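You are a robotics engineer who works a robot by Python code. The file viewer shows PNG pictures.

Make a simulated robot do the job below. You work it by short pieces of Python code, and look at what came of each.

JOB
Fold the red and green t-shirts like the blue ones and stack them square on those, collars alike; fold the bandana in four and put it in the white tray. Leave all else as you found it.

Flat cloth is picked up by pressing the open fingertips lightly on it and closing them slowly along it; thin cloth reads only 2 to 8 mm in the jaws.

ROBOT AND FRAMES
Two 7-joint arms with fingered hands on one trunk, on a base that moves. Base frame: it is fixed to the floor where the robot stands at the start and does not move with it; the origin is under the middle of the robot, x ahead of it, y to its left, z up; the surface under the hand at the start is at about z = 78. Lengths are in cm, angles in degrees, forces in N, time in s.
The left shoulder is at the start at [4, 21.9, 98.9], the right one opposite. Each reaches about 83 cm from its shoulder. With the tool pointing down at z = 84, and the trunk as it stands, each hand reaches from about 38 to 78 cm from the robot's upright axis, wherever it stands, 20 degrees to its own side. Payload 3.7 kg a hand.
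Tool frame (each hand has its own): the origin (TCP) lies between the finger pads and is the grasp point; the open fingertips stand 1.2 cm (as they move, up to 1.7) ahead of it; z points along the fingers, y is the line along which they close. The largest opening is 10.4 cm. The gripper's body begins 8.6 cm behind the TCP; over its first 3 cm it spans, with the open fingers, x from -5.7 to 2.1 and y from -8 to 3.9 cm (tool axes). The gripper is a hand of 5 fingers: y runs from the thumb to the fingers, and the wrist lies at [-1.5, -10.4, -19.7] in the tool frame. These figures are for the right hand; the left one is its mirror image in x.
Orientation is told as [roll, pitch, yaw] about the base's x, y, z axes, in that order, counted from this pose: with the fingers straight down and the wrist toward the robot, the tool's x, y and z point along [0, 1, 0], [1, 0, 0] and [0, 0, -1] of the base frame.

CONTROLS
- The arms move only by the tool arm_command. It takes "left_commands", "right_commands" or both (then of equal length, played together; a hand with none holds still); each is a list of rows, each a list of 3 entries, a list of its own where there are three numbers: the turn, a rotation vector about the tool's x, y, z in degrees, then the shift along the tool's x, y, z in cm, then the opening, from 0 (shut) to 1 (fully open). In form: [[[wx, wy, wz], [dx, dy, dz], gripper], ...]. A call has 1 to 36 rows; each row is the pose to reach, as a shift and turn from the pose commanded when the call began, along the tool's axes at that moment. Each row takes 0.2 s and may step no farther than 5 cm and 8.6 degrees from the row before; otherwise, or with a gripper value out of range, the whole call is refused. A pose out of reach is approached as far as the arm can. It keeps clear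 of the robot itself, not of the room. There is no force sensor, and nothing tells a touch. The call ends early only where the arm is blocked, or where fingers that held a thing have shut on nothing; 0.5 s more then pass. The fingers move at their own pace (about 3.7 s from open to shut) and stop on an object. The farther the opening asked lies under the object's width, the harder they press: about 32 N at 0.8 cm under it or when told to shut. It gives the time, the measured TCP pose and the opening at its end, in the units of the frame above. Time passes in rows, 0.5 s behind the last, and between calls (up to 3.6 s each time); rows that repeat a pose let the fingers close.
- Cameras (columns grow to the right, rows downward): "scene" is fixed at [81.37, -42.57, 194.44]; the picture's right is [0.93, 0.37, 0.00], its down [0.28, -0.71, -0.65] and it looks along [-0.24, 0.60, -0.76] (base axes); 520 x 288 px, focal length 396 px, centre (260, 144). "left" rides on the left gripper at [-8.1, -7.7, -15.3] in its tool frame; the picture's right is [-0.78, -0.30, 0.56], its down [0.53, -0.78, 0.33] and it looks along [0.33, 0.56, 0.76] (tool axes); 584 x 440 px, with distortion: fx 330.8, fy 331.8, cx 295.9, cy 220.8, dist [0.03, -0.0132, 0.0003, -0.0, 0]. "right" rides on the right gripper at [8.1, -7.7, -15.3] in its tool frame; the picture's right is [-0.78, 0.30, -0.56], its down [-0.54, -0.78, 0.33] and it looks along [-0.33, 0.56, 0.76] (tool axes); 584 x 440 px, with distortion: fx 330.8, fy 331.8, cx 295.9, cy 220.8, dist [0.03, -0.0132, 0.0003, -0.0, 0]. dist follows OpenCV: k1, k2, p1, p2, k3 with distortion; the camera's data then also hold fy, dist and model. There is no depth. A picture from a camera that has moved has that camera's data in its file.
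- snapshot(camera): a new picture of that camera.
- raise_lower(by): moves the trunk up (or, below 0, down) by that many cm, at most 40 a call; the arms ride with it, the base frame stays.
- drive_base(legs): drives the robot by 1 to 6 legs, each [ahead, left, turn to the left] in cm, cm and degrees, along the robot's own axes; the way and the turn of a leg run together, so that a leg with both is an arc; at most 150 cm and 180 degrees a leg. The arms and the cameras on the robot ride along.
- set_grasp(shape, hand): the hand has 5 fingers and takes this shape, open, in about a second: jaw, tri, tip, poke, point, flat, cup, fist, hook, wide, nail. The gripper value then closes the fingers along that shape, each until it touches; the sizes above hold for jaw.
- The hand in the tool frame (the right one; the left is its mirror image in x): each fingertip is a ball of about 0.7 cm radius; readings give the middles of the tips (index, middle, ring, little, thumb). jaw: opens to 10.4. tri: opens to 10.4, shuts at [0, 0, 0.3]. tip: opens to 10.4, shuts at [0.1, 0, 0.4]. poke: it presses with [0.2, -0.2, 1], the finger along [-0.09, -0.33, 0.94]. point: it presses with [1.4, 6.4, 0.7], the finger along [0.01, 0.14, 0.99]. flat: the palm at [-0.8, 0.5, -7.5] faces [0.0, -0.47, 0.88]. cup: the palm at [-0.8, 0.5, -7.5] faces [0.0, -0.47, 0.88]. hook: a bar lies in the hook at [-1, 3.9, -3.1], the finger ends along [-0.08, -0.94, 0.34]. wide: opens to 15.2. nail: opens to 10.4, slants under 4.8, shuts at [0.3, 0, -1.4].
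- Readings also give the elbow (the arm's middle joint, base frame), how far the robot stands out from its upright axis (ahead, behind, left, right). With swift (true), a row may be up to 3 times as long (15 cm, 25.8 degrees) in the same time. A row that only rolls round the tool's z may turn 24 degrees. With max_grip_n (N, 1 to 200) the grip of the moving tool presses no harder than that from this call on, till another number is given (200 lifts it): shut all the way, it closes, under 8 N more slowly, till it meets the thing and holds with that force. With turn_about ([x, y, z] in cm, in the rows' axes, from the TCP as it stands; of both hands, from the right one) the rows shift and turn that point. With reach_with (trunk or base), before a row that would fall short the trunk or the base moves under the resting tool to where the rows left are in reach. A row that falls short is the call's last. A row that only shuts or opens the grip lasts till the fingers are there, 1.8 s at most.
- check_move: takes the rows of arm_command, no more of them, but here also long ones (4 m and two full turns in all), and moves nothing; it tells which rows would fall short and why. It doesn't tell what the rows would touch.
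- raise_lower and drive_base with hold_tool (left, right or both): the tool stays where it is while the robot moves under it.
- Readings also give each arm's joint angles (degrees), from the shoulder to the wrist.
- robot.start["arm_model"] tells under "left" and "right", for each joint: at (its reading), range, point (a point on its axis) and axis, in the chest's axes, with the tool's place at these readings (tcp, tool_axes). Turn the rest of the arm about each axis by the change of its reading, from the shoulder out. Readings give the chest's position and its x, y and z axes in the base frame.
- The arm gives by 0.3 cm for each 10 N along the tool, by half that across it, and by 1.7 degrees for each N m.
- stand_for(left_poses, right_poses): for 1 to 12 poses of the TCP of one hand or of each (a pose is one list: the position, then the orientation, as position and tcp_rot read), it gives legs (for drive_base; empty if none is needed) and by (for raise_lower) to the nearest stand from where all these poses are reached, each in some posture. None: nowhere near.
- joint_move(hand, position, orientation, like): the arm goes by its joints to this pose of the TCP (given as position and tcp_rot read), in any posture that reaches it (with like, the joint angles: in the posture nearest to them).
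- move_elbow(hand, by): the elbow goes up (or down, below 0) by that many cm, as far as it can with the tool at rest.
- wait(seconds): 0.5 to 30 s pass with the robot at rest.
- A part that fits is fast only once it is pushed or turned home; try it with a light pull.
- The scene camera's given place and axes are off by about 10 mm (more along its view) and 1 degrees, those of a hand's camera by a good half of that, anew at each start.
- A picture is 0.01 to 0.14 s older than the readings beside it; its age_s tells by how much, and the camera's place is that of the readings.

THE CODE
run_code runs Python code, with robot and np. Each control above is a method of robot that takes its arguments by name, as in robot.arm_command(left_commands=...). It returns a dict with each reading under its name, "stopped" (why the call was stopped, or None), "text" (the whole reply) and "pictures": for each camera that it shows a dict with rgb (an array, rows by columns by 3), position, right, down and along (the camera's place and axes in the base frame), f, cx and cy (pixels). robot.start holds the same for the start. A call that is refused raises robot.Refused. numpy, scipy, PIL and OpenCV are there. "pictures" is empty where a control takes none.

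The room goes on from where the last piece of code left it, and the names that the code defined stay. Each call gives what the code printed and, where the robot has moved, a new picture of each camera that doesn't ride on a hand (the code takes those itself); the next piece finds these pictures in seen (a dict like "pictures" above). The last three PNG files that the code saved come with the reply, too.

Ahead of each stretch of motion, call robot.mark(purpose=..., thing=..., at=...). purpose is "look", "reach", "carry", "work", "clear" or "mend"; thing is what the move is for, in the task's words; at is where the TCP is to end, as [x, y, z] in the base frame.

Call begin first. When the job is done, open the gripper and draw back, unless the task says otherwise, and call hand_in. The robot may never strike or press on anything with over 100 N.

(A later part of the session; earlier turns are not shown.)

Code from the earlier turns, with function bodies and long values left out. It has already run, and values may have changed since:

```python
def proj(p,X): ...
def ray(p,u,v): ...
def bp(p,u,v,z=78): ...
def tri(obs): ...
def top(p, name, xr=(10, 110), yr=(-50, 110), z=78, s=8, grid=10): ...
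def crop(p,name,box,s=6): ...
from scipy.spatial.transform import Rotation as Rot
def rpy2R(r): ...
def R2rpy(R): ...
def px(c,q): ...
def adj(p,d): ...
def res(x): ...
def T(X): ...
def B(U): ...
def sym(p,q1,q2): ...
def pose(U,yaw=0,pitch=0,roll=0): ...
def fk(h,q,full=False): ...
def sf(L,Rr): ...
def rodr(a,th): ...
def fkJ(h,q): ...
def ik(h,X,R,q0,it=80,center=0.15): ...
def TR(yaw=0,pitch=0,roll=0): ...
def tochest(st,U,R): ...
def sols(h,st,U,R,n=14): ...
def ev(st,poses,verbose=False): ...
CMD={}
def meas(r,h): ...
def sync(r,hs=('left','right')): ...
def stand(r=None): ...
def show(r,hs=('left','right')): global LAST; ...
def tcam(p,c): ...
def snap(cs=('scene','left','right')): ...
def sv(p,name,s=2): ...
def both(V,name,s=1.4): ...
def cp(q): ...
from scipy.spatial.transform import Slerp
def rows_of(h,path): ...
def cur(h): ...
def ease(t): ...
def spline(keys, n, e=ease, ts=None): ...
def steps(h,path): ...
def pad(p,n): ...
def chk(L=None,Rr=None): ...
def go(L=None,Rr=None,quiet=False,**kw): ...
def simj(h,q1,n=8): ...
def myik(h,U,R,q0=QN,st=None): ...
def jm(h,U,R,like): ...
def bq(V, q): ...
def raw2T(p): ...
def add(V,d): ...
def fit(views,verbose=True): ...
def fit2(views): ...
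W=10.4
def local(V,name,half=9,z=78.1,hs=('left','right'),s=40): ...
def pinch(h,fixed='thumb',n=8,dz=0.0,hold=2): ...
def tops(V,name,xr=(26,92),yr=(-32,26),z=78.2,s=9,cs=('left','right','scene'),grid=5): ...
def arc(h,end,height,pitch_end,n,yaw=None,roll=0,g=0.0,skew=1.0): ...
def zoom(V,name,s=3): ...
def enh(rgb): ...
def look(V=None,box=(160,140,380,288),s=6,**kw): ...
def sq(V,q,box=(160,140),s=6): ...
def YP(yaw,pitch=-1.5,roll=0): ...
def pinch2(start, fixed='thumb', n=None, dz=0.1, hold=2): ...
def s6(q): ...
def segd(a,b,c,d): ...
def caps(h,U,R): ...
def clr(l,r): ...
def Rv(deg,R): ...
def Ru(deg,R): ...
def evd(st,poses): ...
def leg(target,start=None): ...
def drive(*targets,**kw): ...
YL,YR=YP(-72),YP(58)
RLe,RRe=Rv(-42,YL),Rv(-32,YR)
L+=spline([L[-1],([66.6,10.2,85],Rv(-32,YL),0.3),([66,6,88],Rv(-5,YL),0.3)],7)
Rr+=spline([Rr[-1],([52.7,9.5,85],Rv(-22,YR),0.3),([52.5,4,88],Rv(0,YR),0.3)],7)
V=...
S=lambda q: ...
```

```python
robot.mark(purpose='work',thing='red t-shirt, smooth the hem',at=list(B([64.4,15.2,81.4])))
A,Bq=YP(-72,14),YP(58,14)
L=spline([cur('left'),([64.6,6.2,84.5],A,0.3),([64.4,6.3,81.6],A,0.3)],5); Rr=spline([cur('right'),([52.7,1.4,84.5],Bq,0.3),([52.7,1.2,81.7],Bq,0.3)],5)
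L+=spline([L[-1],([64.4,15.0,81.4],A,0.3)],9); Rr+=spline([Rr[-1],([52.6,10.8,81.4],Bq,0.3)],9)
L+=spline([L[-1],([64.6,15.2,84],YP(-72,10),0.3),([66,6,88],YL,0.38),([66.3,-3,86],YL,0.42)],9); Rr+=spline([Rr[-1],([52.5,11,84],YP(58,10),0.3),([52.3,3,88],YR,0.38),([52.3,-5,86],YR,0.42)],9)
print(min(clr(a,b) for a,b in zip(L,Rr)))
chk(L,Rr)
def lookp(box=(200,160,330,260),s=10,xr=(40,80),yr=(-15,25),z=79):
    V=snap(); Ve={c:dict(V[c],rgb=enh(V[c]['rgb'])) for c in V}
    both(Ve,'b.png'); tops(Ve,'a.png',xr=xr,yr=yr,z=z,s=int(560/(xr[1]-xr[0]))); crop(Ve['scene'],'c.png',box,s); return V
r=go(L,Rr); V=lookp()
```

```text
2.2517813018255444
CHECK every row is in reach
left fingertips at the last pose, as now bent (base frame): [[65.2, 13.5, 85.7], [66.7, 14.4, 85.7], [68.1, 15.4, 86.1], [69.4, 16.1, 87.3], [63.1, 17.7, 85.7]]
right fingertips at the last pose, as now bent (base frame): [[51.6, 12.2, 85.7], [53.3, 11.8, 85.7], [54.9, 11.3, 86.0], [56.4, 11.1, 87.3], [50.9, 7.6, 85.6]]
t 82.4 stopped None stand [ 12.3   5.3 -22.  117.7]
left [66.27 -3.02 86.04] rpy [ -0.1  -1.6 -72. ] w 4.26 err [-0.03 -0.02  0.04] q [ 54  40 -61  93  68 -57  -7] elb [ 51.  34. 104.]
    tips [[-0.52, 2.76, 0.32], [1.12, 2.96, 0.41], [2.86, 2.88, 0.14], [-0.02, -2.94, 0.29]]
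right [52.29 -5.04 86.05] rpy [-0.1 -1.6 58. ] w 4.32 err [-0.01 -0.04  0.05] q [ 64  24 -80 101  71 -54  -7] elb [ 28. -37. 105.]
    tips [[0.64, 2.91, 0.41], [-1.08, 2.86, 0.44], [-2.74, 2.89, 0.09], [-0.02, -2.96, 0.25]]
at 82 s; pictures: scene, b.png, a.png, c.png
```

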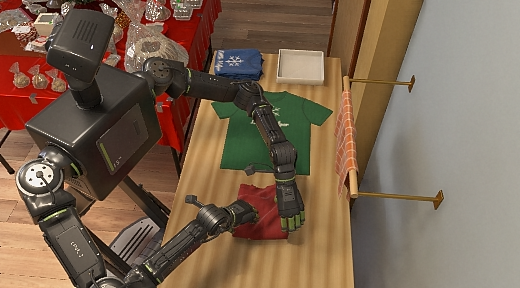

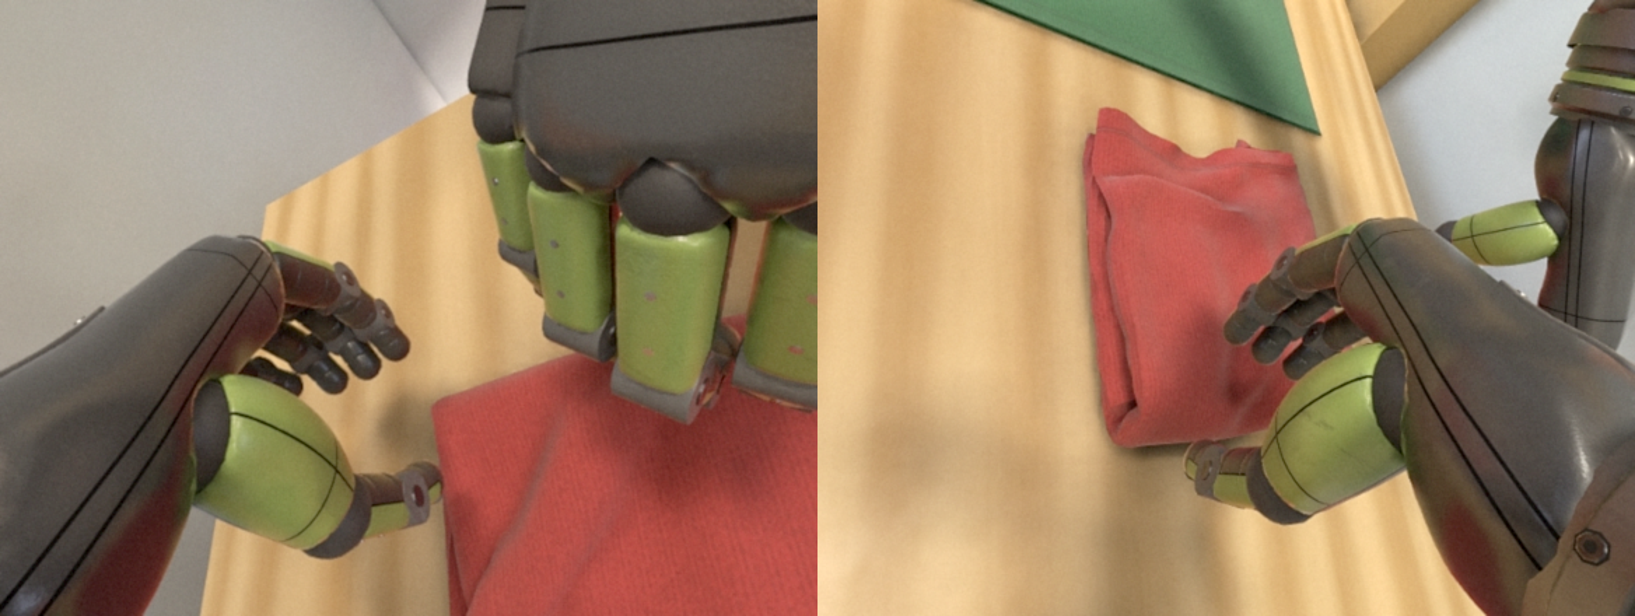

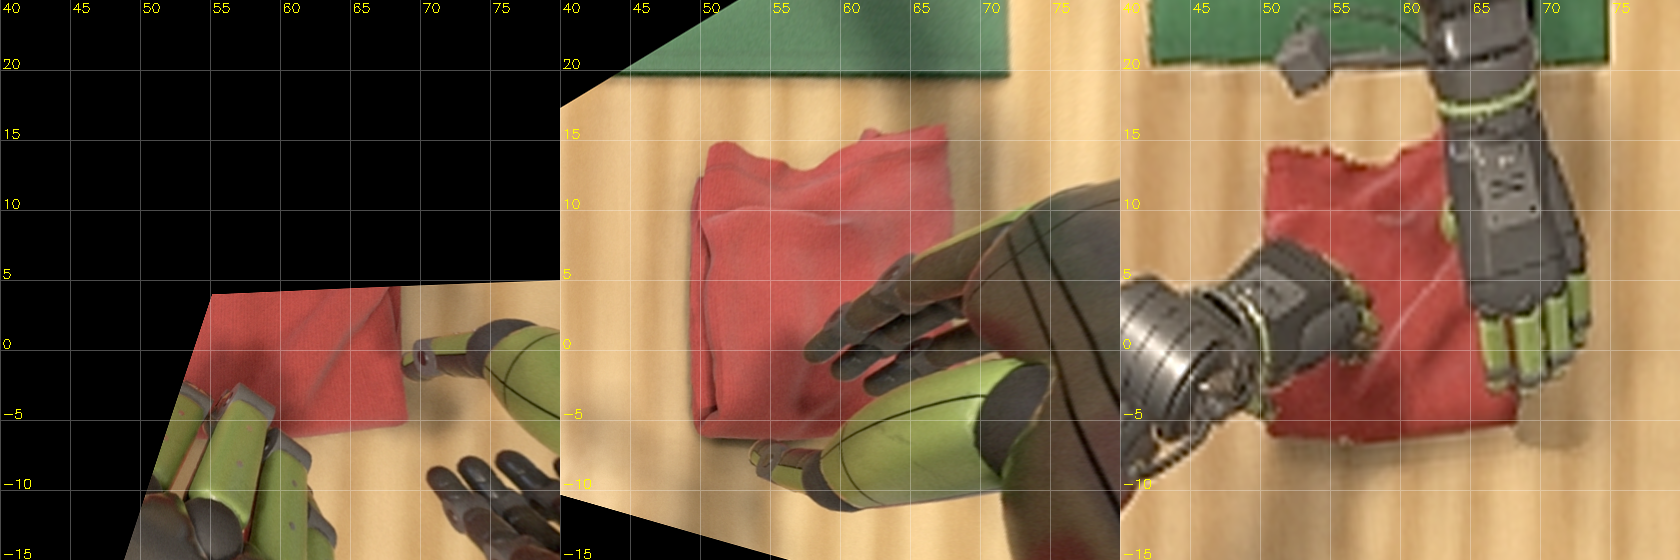

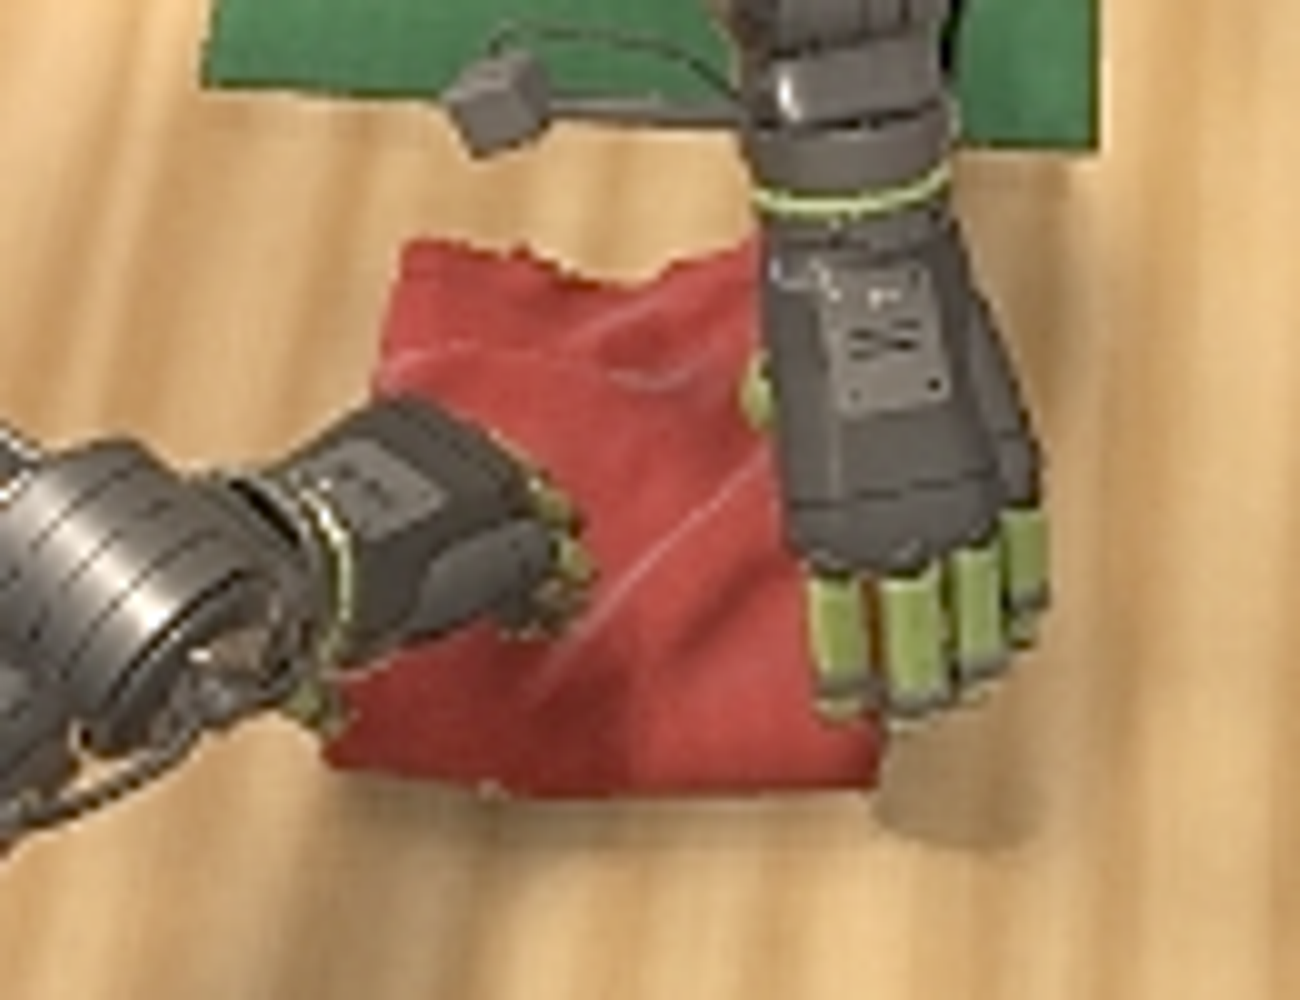

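```python
def edgegrasp(inner_xy,yaw,inner,w,p0=12,p1=28,zo=78.8,n=7,hold=2):
    # inner: which side of the hand pins the cloth ('thumb' or 'fingers'); the other slides in along the table
    s=1 if inner=='thumb' else -1; out=[]
    for t in np.arange(0,n+1)/n:
        g=w/W*(1-t); a=w/2*(1-t)+0.72; R=YP(yaw,s*(p0+(p1-p0)*t))
        yt=-a+0.4*t*t; yf=a+0.3*t*t
        ti,to=(np.array([0,yt,0.3]),np.array([0,yf,0.43])) if inner=='thumb' else (np.array([0,yf,0.43]),np.array([0,yt,0.3]))
        U=np.r_[inner_xy,0.]-R@ti; U[2]=zo-(R@to)[2]; out.append((U,R,g))
    return out+[out[-1]]*hold
gl=edgegrasp([65.2,-2.0],-72,'thumb',3.4); gr=edgegrasp([53.1,-2.8],68,'fingers',3.4)
for a in (gl,gr): print(np.round([x[0] for x in a[::3]],2))
up=lambda k,d:(k[0]+[0,0,d],k[1],k[2])
L=spline([cur('left'),up(gl[0],2.5),gl[0]],6)+gl[1:]; Rr=spline([cur('right'),up(gr[0],2.5),gr[0]],6)+gr[1:]
print(min(clr(a,b) for a,b in zip(L,Rr))); chk(L,Rr)
robot.mark(purpose='reach',thing='folded red t-shirt',at=list(B(gl[-1][0])))
r=go(L,Rr); V=lookp()
```

```text
[[65.95 -4.31 79.72]
 [65.7  -3.55 79.77]
 [65.43 -2.7  79.7 ]
 [65.33 -2.4  79.66]]
[[52.18 -5.08 79.6 ]
 [52.43 -4.46 79.61]
 [52.63 -3.96 79.36]
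 [52.69 -3.82 79.22]]
4.281795807865141
CHECK every row is in reach
left fingertips at the last pose, as now bent (base frame): [[64.2, 13.8, 78.0], [65.6, 14.6, 78.0], [67.1, 15.5, 78.2], [68.8, 15.7, 79.3], [61.9, 18.2, 80.8]]
right fingertips at the last pose, as now bent (base frame): [[51.3, 13.9, 80.2], [53.0, 13.7, 80.2], [54.7, 13.4, 80.5], [56.1, 12.8, 81.7], [51.4, 8.6, 77.6]]
t 86.6 stopped None stand [ 12.2   5.2 -22.1 117.8]
left [65.25 -2.45 79.72] rpy [  0.1  27.9 -72. ] w 0.16 err [-0.08 -0.05  0.06] q [ 62  23 -72  70  65 -78  -6] elb [ 53.  24. 105.]
    tips [[-0.86, 1.17, 0.47], [1.21, 1.04, 0.37], [2.78, 0.39, 0.12], [-0.34, -0.51, 0.1]]
right [52.75 -3.92 79.51] rpy [ -0.1 -28.4  68. ] w 0.54 err [ 0.07 -0.1   0.29] q [ 42  26 -68  86 106 -40 -68] elb [ 21. -35.  97.]
    tips [[0.7, 1.49, 0.61], [-0.93, 0.99, 0.42], [-2.76, 0.58, 0.07], [0.38, -0.37, 0.13]]
at 87 s; pictures: scene, b.png, a.png, c.png
```

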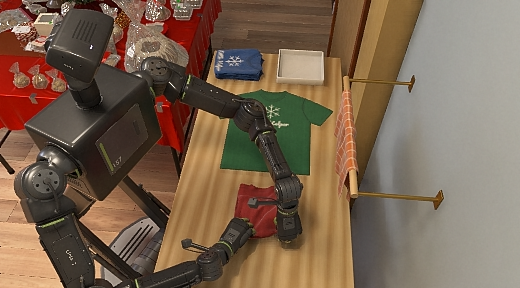

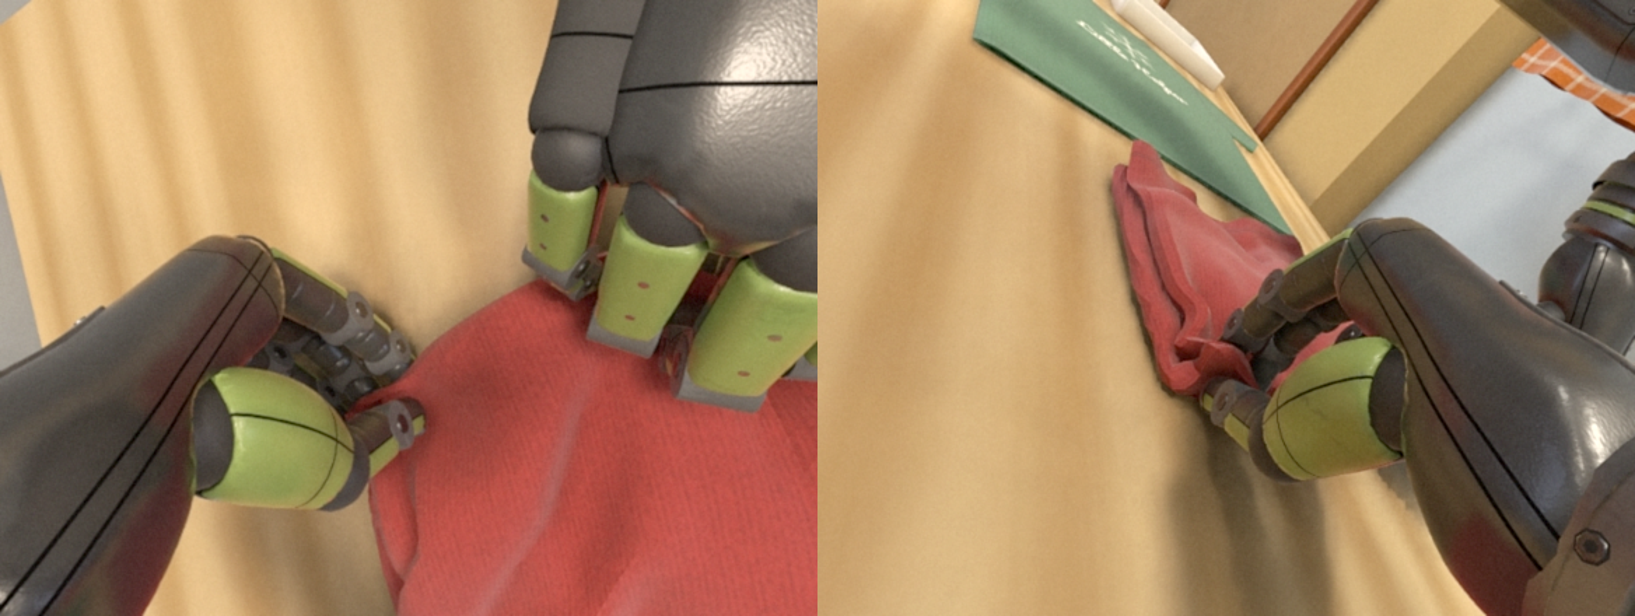

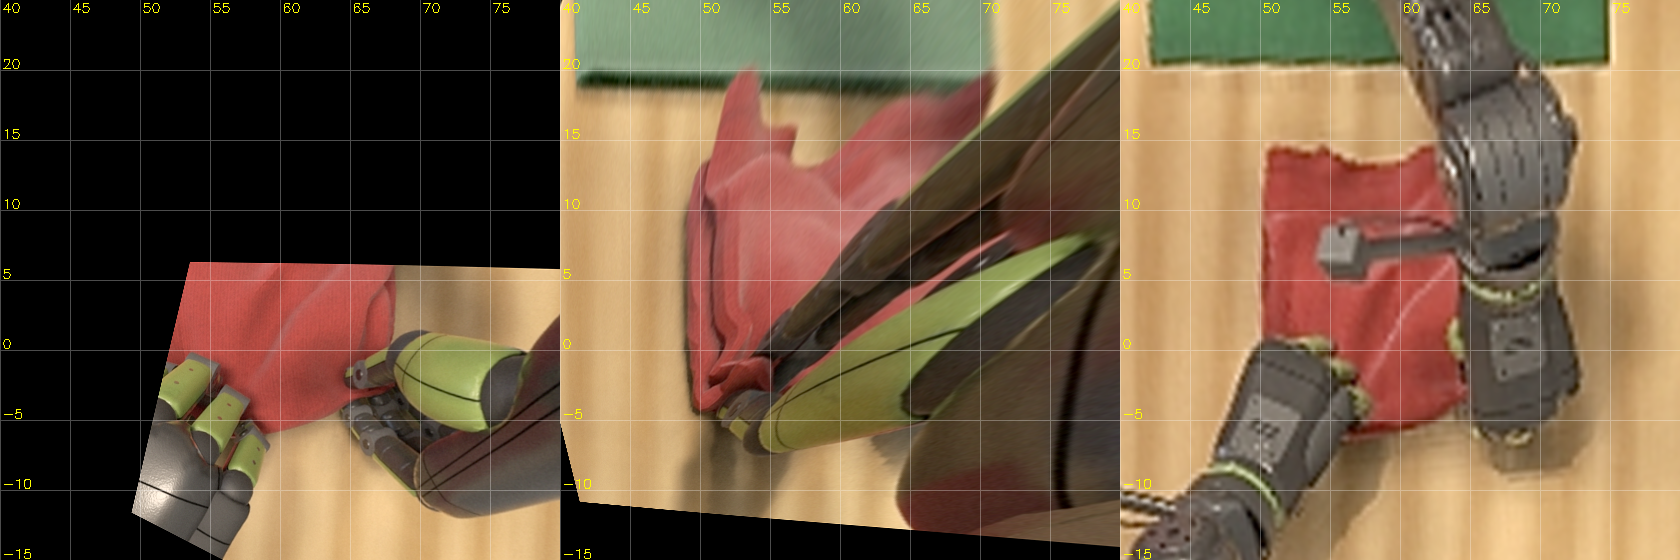

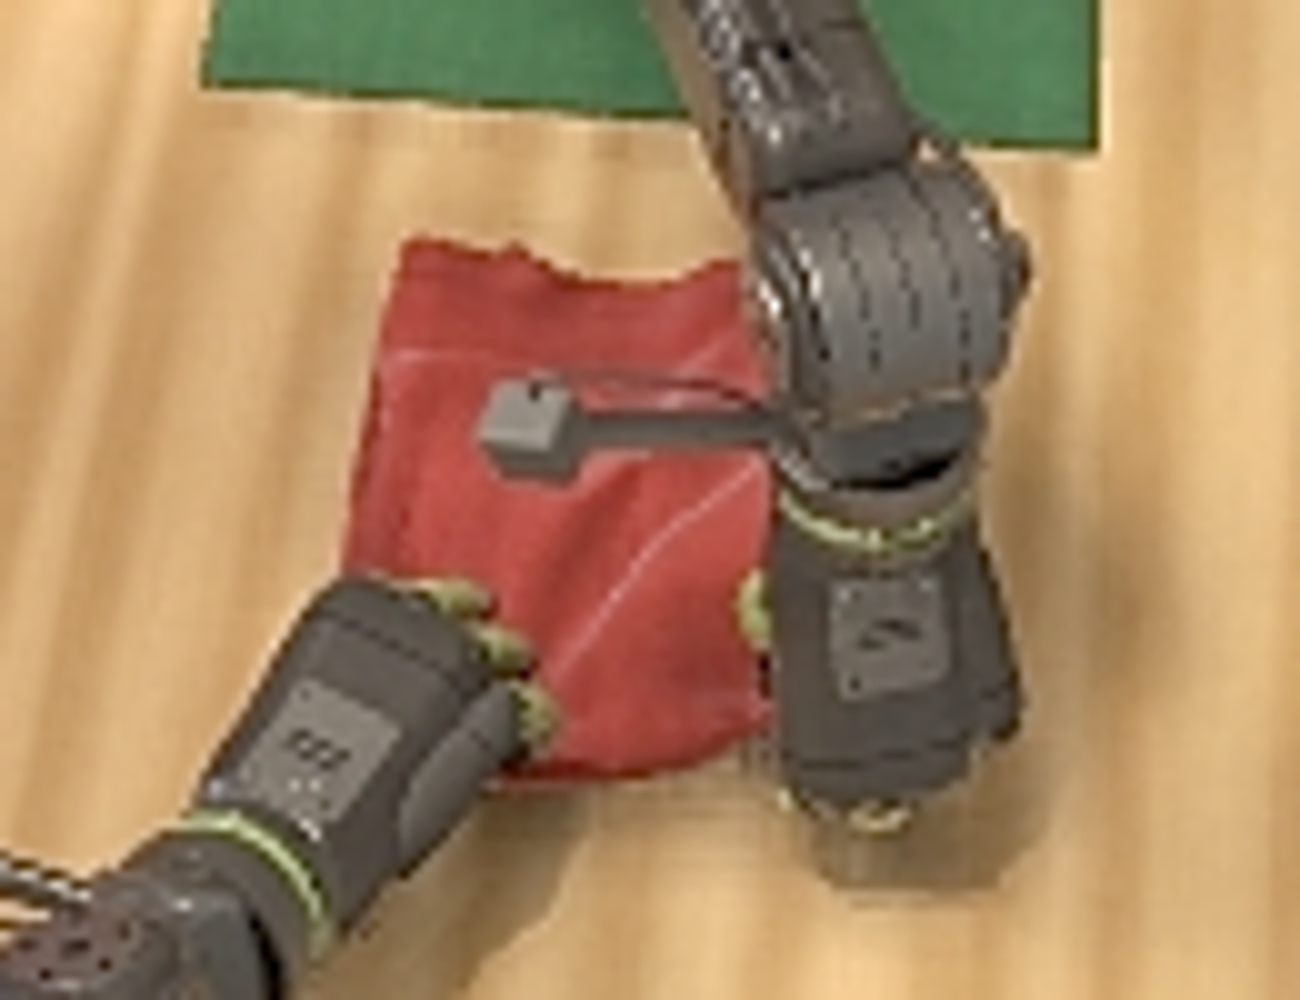

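```python
robot.mark(purpose='carry',thing='folded red t-shirt',at=list(B([65.4,9,104.5])))
YR2=YP(68)
L=spline([cur('left'),([65.4,-0.5,87],YP(-72,20),0),([65.5,6,97],YP(-72,8),0),([65.5,10,104.4],YP(-72,0),0)],14)
Rr=spline([cur('right'),([52.6,-1.8,87.5],YP(68,-20),0),([52.5,5.3,98],YP(68,-8),0),([52.5,10,105.6],YP(68,0),0)],14)
print(min(clr(a,b) for a,b in zip(L,Rr))); chk(L,Rr)
r=go(L,Rr); V=lookp(box=(200,110,330,230),s=8)
```

```text
2.2541167276393557
CHECK every row is in reach
left fingertips at the last pose, as now bent (base frame): [[60.0, 26.5, 103.9], [61.5, 27.7, 104.0], [62.5, 29.3, 104.3], [63.8, 29.9, 105.6], [59.6, 28.1, 104.3]]
right fingertips at the last pose, as now bent (base frame): [[47.0, 25.8, 105.1], [48.6, 25.2, 105.2], [50.4, 24.6, 105.5], [51.9, 24.5, 106.8], [47.1, 23.9, 105.5]]
t 90.6 stopped None stand [ 12.3   5.4 -22.  117.8]
left [ 65.44  10.06 104.42] rpy [ -0.1  -0.2 -72.1] w 0.06 err [-0.06  0.06  0.02] q [ 67  61 -47 106  91 -78 -10] elb [ 49.  43. 113.]
    tips [[-0.69, 1.35, 0.6], [1.21, 1.04, 0.37], [2.71, 0.23, 0.11], [-0.3, -0.26, 0.17]]
right [ 52.4   10.06 105.64] rpy [-0.   0.1 68.1] w 0.16 err [-0.1   0.06  0.04] q [ 89  -1 -75  91  88 -68   1] elb [ 38. -26. 118.]
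    tips [[0.57, 1.23, 0.43], [-0.97, 0.7, 0.47], [-2.82, 0.3, 0.13], [0.39, -0.62, 0.1]]
at 91 s; pictures: scene, b.png, a.png, c.png
```

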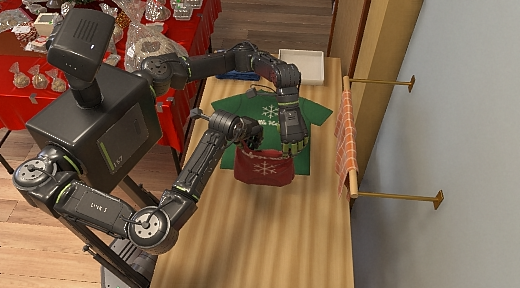

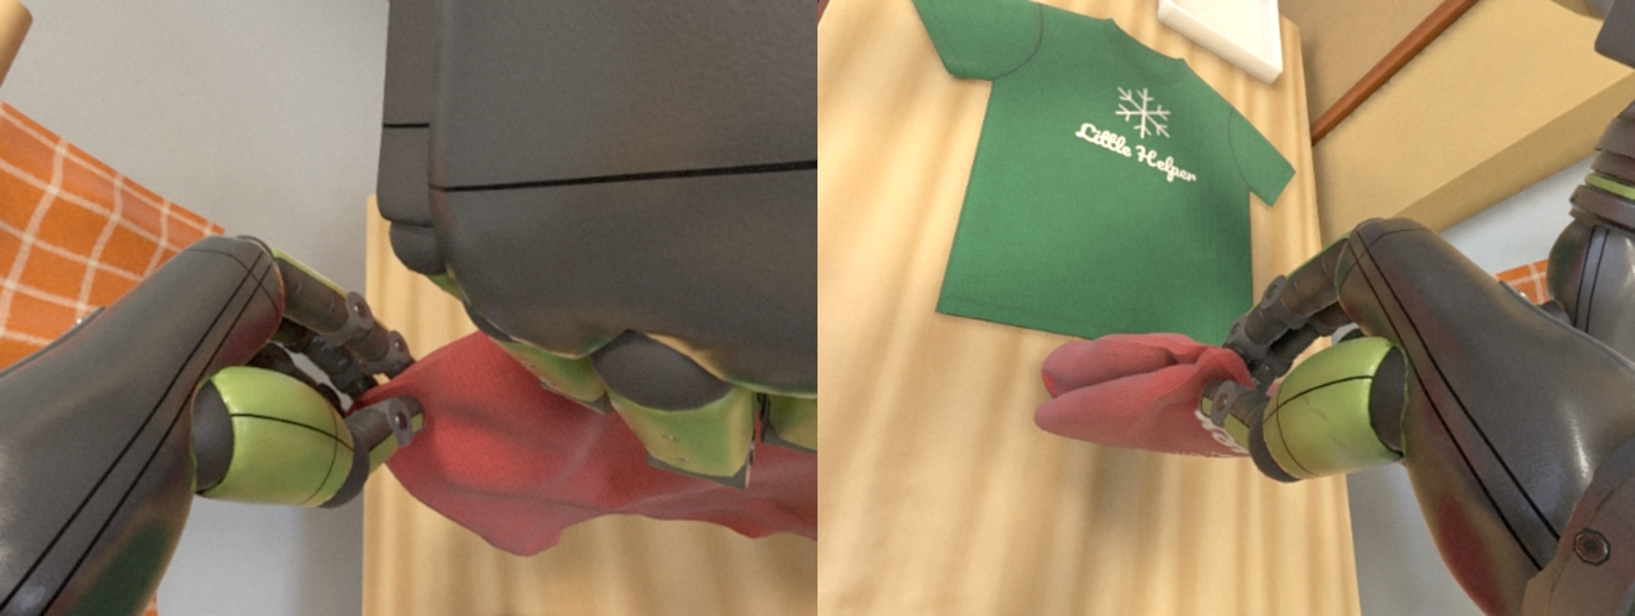

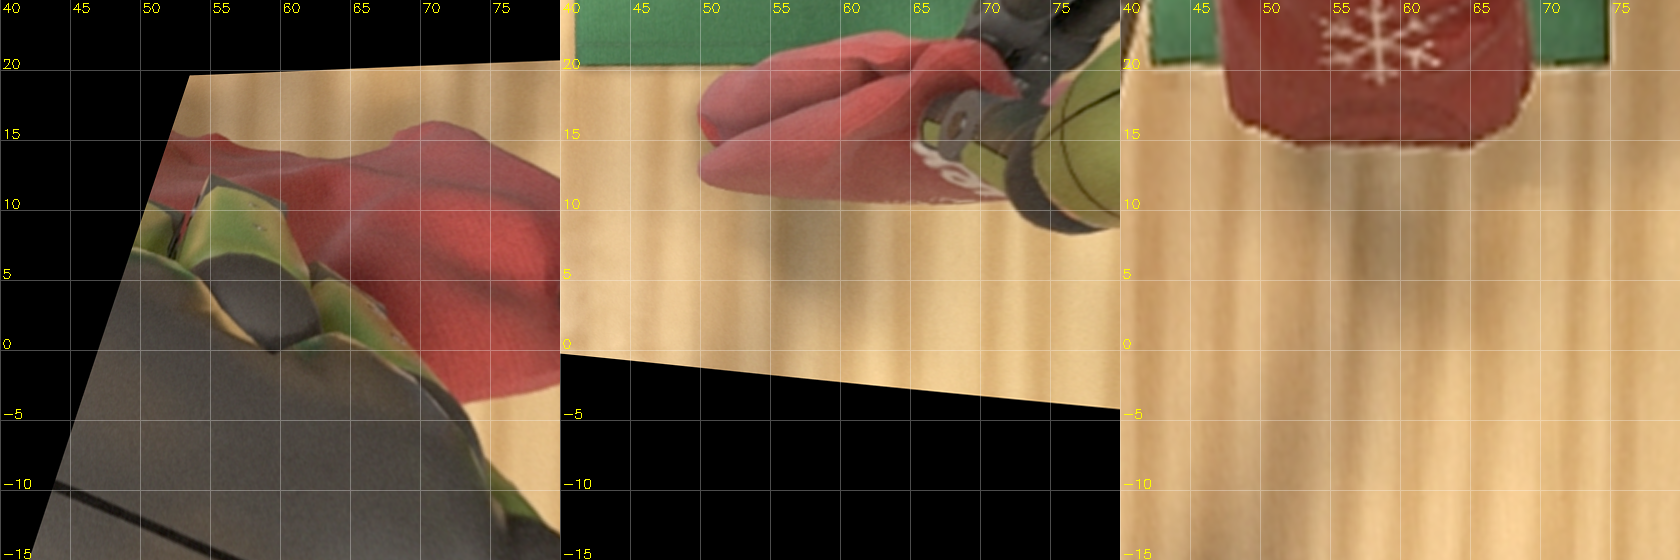

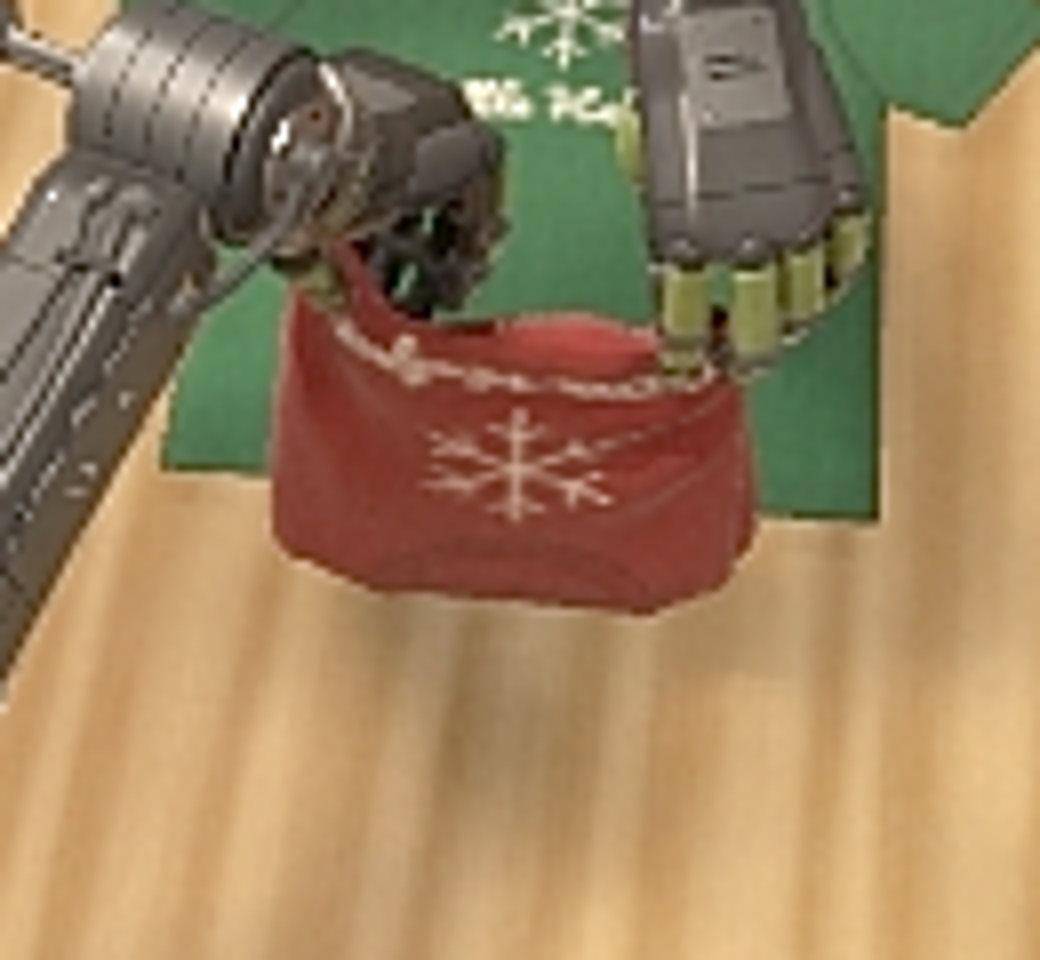

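```python
PS=[('left',CMD['left'][0],CMD['left'][1]),('right',CMD['right'][0],CMD['right'][1])]
for st in [(14,24,-15,118),(15,25,-12,118),(16,25,-15,118)]: print(st,evd(st,PS))
robot.mark(purpose='carry',thing='folded red t-shirt',at=list(B([54,87,104.5])))
r=drive((15,24,-14),hold_tool='both')
def ride(X,a,b):
    Rz=Rot.from_euler('z',b[2]-a[2],degrees=True).as_matrix(); return Rz@(np.array(X)-[a[0],a[1],0])+[b[0],b[1],0]
a=stand()
for t in (0.25,0.5,0.75,1):
    b=np.array(a[:3])+(np.array([20.5,26.5,64])-a[:3])*t
    print(np.round(b),[np.round(ride(X,a,b)).tolist() for X in (CMD['left'][0],CMD['right'][0],T(r['left_elbow']),T(r['right_elbow']))])
V=lookp(box=(200,110,330,230),s=8)
```

```text
(14, 24, -15, 118) [(43, (55, 46, 115)), (34, (33, -22, 115))]
(15, 25, -12, 118) [(41, (55, 47, 115)), (29, (33, -22, 114))]
(16, 25, -15, 118) [(44, (57, 47, 115)), (30, (33, -22, 115))]
[[-2.8 19.   8. ]]
t 95.2 stopped None stand [ 15.6  24.1 -14.3 118.1]
left [ 65.43   9.9  104.41] rpy [  0.    0.1 -71.9] w 0.06 err [-0.07 -0.1   0.01] q [ 78  20 -61  90  73 -78   6] elb [ 56.  46. 113.]
    tips [[-0.69, 1.35, 0.6], [1.21, 1.04, 0.37], [2.71, 0.23, 0.11], [-0.3, -0.26, 0.17]]
right [ 52.42   9.89 105.6 ] rpy [ 0.   0.2 67.9] w 0.16 err [-0.08 -0.11  0.  ] q [ 83  40 -66 114  98 -73  -9] elb [ 34. -23. 116.]
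    tips [[0.57, 1.23, 0.43], [-0.97, 0.7, 0.47], [-2.82, 0.3, 0.13], [0.39, -0.62, 0.1]]
[17. 25.  5.] [[69.0, 28.0, 104.0], [56.0, 24.0, 106.0], [47.0, 59.0, 113.0], [49.0, -13.0, 116.0]]
[18. 25. 25.] [[66.0, 46.0, 104.0], [56.0, 38.0, 106.0], [35.0, 68.0, 113.0], [62.0, 0.0, 116.0]]
[19. 26. 44.] [[57.0, 61.0, 104.0], [51.0, 50.0, 106.0], [21.0, 72.0, 113.0], [69.0, 17.0, 116.0]]
[20. 26. 64.] [[45.0, 72.0, 104.0], [42.0, 60.0, 106.0], [7.0, 70.0, 113.0], [70.0, 35.0, 116.0]]
at 95 s; pictures: scene, b.png, a.png, c.png
```

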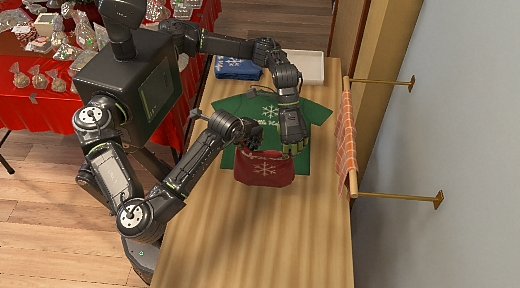

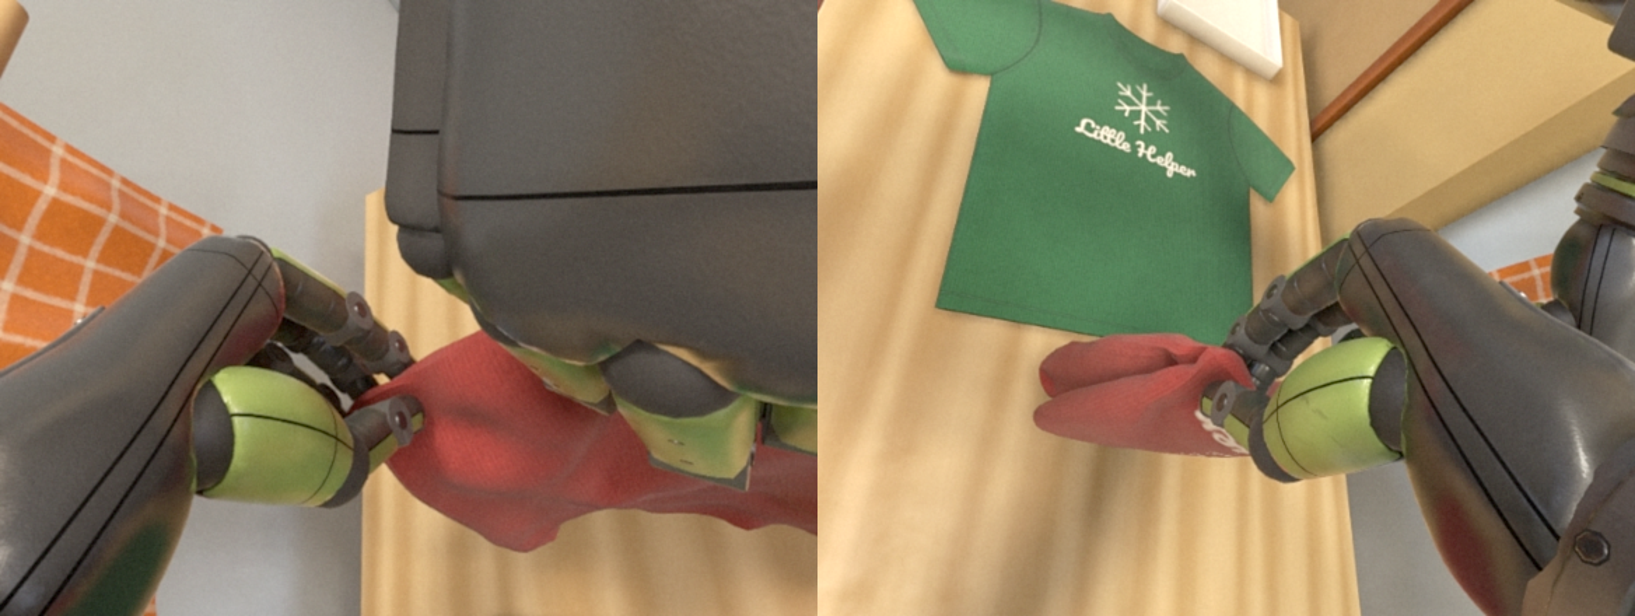

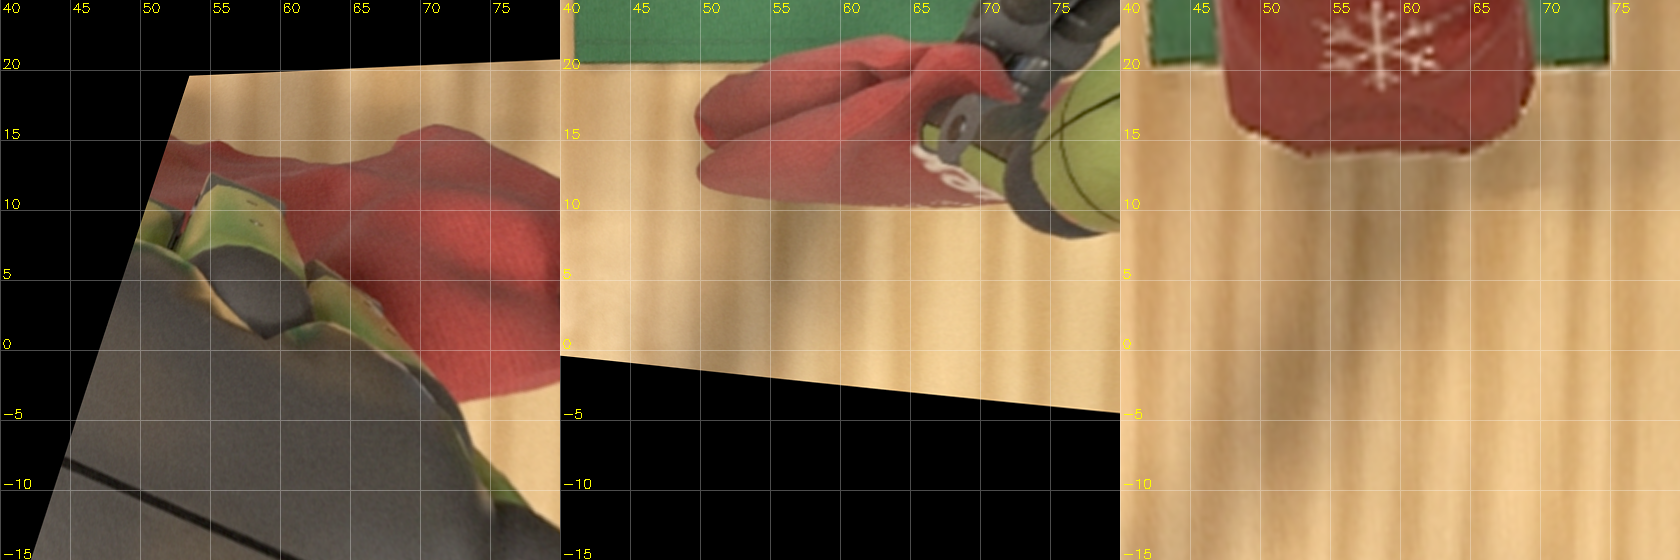

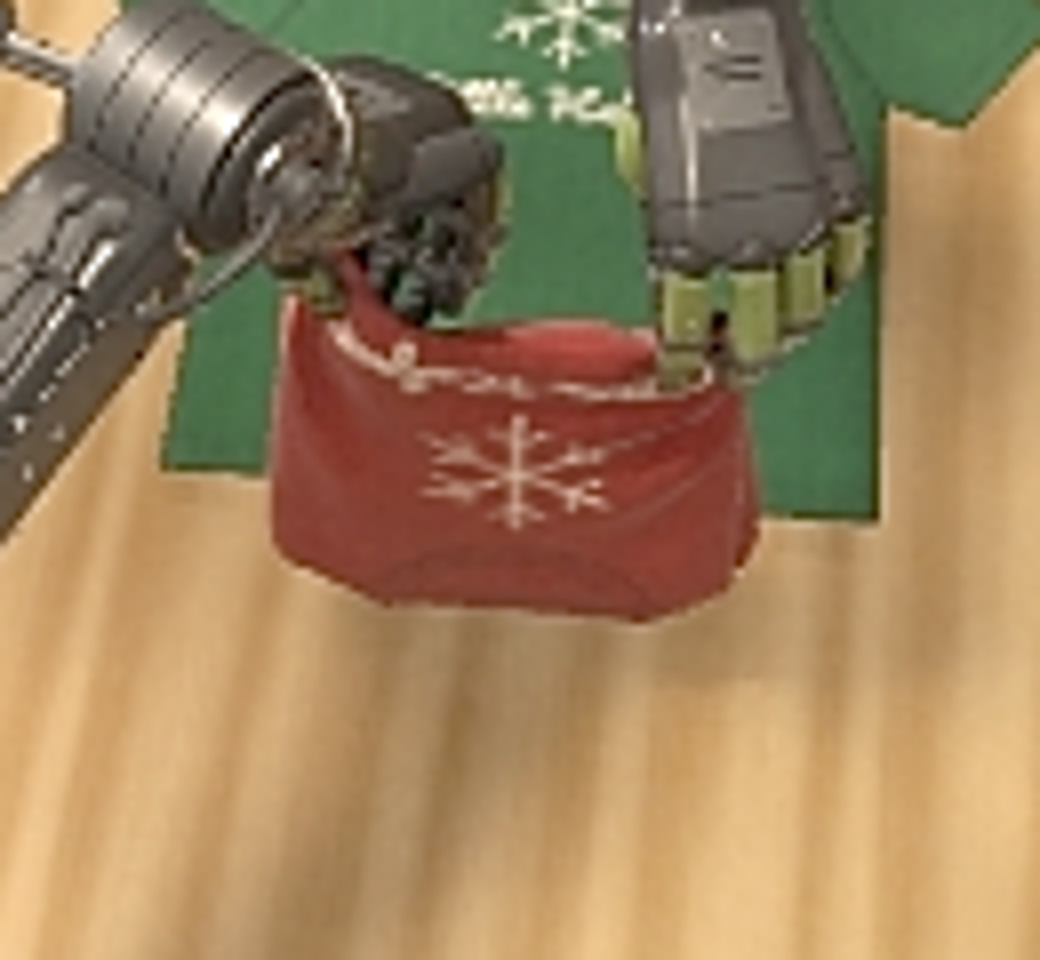

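```python
r=drive((17,26,38))
FS=(20.5,26.5,64); PSI=3.0
Rp=Rot.from_euler('z',PSI,degrees=True).as_matrix(); SC=np.array([42.0,80.6,0])
def stackpt(a,b,z): return SC+Rp@np.array([a,b,0])+[0,0,z]
HL=(stackpt(12,6.3,104.4),YP(18+PSI,0)); HR=(stackpt(12,-6.7,105.6),YP(158+PSI,0))
a=stand(); Rb=Rot.from_euler('z',a[2]-FS[2],degrees=True).as_matrix()
ML=(ride(HL[0],FS,a),Rb@HL[1],0); MR=(ride(HR[0],FS,a),Rb@HR[1],0)
print(np.round(ML[0],1),np.round(MR[0],1),evd(FS+(118,),[('left',)+HL,('right',)+HR]))
def pairpath(L1,R1,n):
    # both hands as one rigid pair
    l0,r0=cur('left'),cur('right'); c0=(l0[0]+r0[0])/2; c1=(np.array(L1[0])+R1[0])/2
    d0=l0[0]-r0[0]; d1=np.array(L1[0])-R1[0]; a0=np.arctan2(d0[1],d0[0]); a1=np.arctan2(d1[1],d1[0]); a1=a0+(a1-a0+np.pi)%(2*np.pi)-np.pi
    sl=Slerp([0,1],Rot.from_matrix([l0[1],L1[1]])); sr=Slerp([0,1],Rot.from_matrix([r0[1],R1[1]])); Lp=[];Rq=[]
    for t in np.clip(ease(np.arange(1,n+1)/n),0,1):
        c=c0+(c1-c0)*t; an=a0+(a1-a0)*t; m=np.hypot(*d0[:2])*(1-t)+np.hypot(*d1[:2])*t; d=np.array([m*np.cos(an),m*np.sin(an),d0[2]*(1-t)+d1[2]*t])
        Lp.append((c+d/2,sl(t).as_matrix(),l0[2]+(L1[2]-l0[2])*t)); Rq.append((c-d/2,sr(t).as_matrix(),r0[2]+(R1[2]-r0[2])*t))
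    return Lp,Rq
L,Rr=pairpath(ML,MR,10); chk(L,Rr); V=lookp(box=(150,20,370,200),s=6)
```

```text
[[ 1.9  1.1 52.3]]
t 98.5 stopped None stand [ 17.1  25.8  37.4 118.1]
left [ 59.17  56.19 104.4 ] rpy [  0.    0.1 -20.2] w 0.03 err [-6.26 46.28 -0.01] q [ 78  20 -60  90  73 -78   6] elb [ 25.  71. 113.]
    tips [[-0.84, 1.15, 0.61], [1.3, 1.0, 0.56], [2.71, 0.23, 0.11], [-0.18, -0.32, 0.1]]
right [ 51.14  45.99 105.59] rpy [  0.    0.2 119.6] w 0.1 err [-1.28 36.09 -0.01] q [ 83  40 -66 114  98 -73  -9] elb [ 65.  11. 116.]
    tips [[0.57, 1.23, 0.43], [-0.95, 0.57, 0.47], [-2.82, 0.3, 0.13], [0.61, -0.57, 0.07]]
[ 74.1  65.6 104.4] [ 68.9  53.7 105.6] [(5, (23, 63, 121)), (19, (62, 44, 116))]
CHECK left hand would fall short: row 10 (row 10: the arm is stretched; short by 0.5 cm and 0.0 degrees; no clear posture reaches the last pose from here; it does with the base 10.0 cm ahead and 0.0 to the left; it does with the tool turned by [12.0, -8.0, 0.0] degrees about the base axes; with reach_with the robot looks for a place from which the rows are in reach)
left fingertips at the last pose, as now bent (base frame): [[53.9, 83.2, 103.8], [53.3, 85.2, 103.9], [52.2, 86.6, 104.3], [52.2, 88.0, 105.6], [52.3, 83.5, 104.3]]
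right fingertips at the last pose, as now bent (base frame): [[49.6, 71.0, 105.1], [50.9, 72.0, 105.2], [52.0, 73.5, 105.5], [52.6, 74.7, 106.8], [51.0, 70.1, 105.5]]
at 99 s; pictures: scene, b.png, a.png, c.png
```

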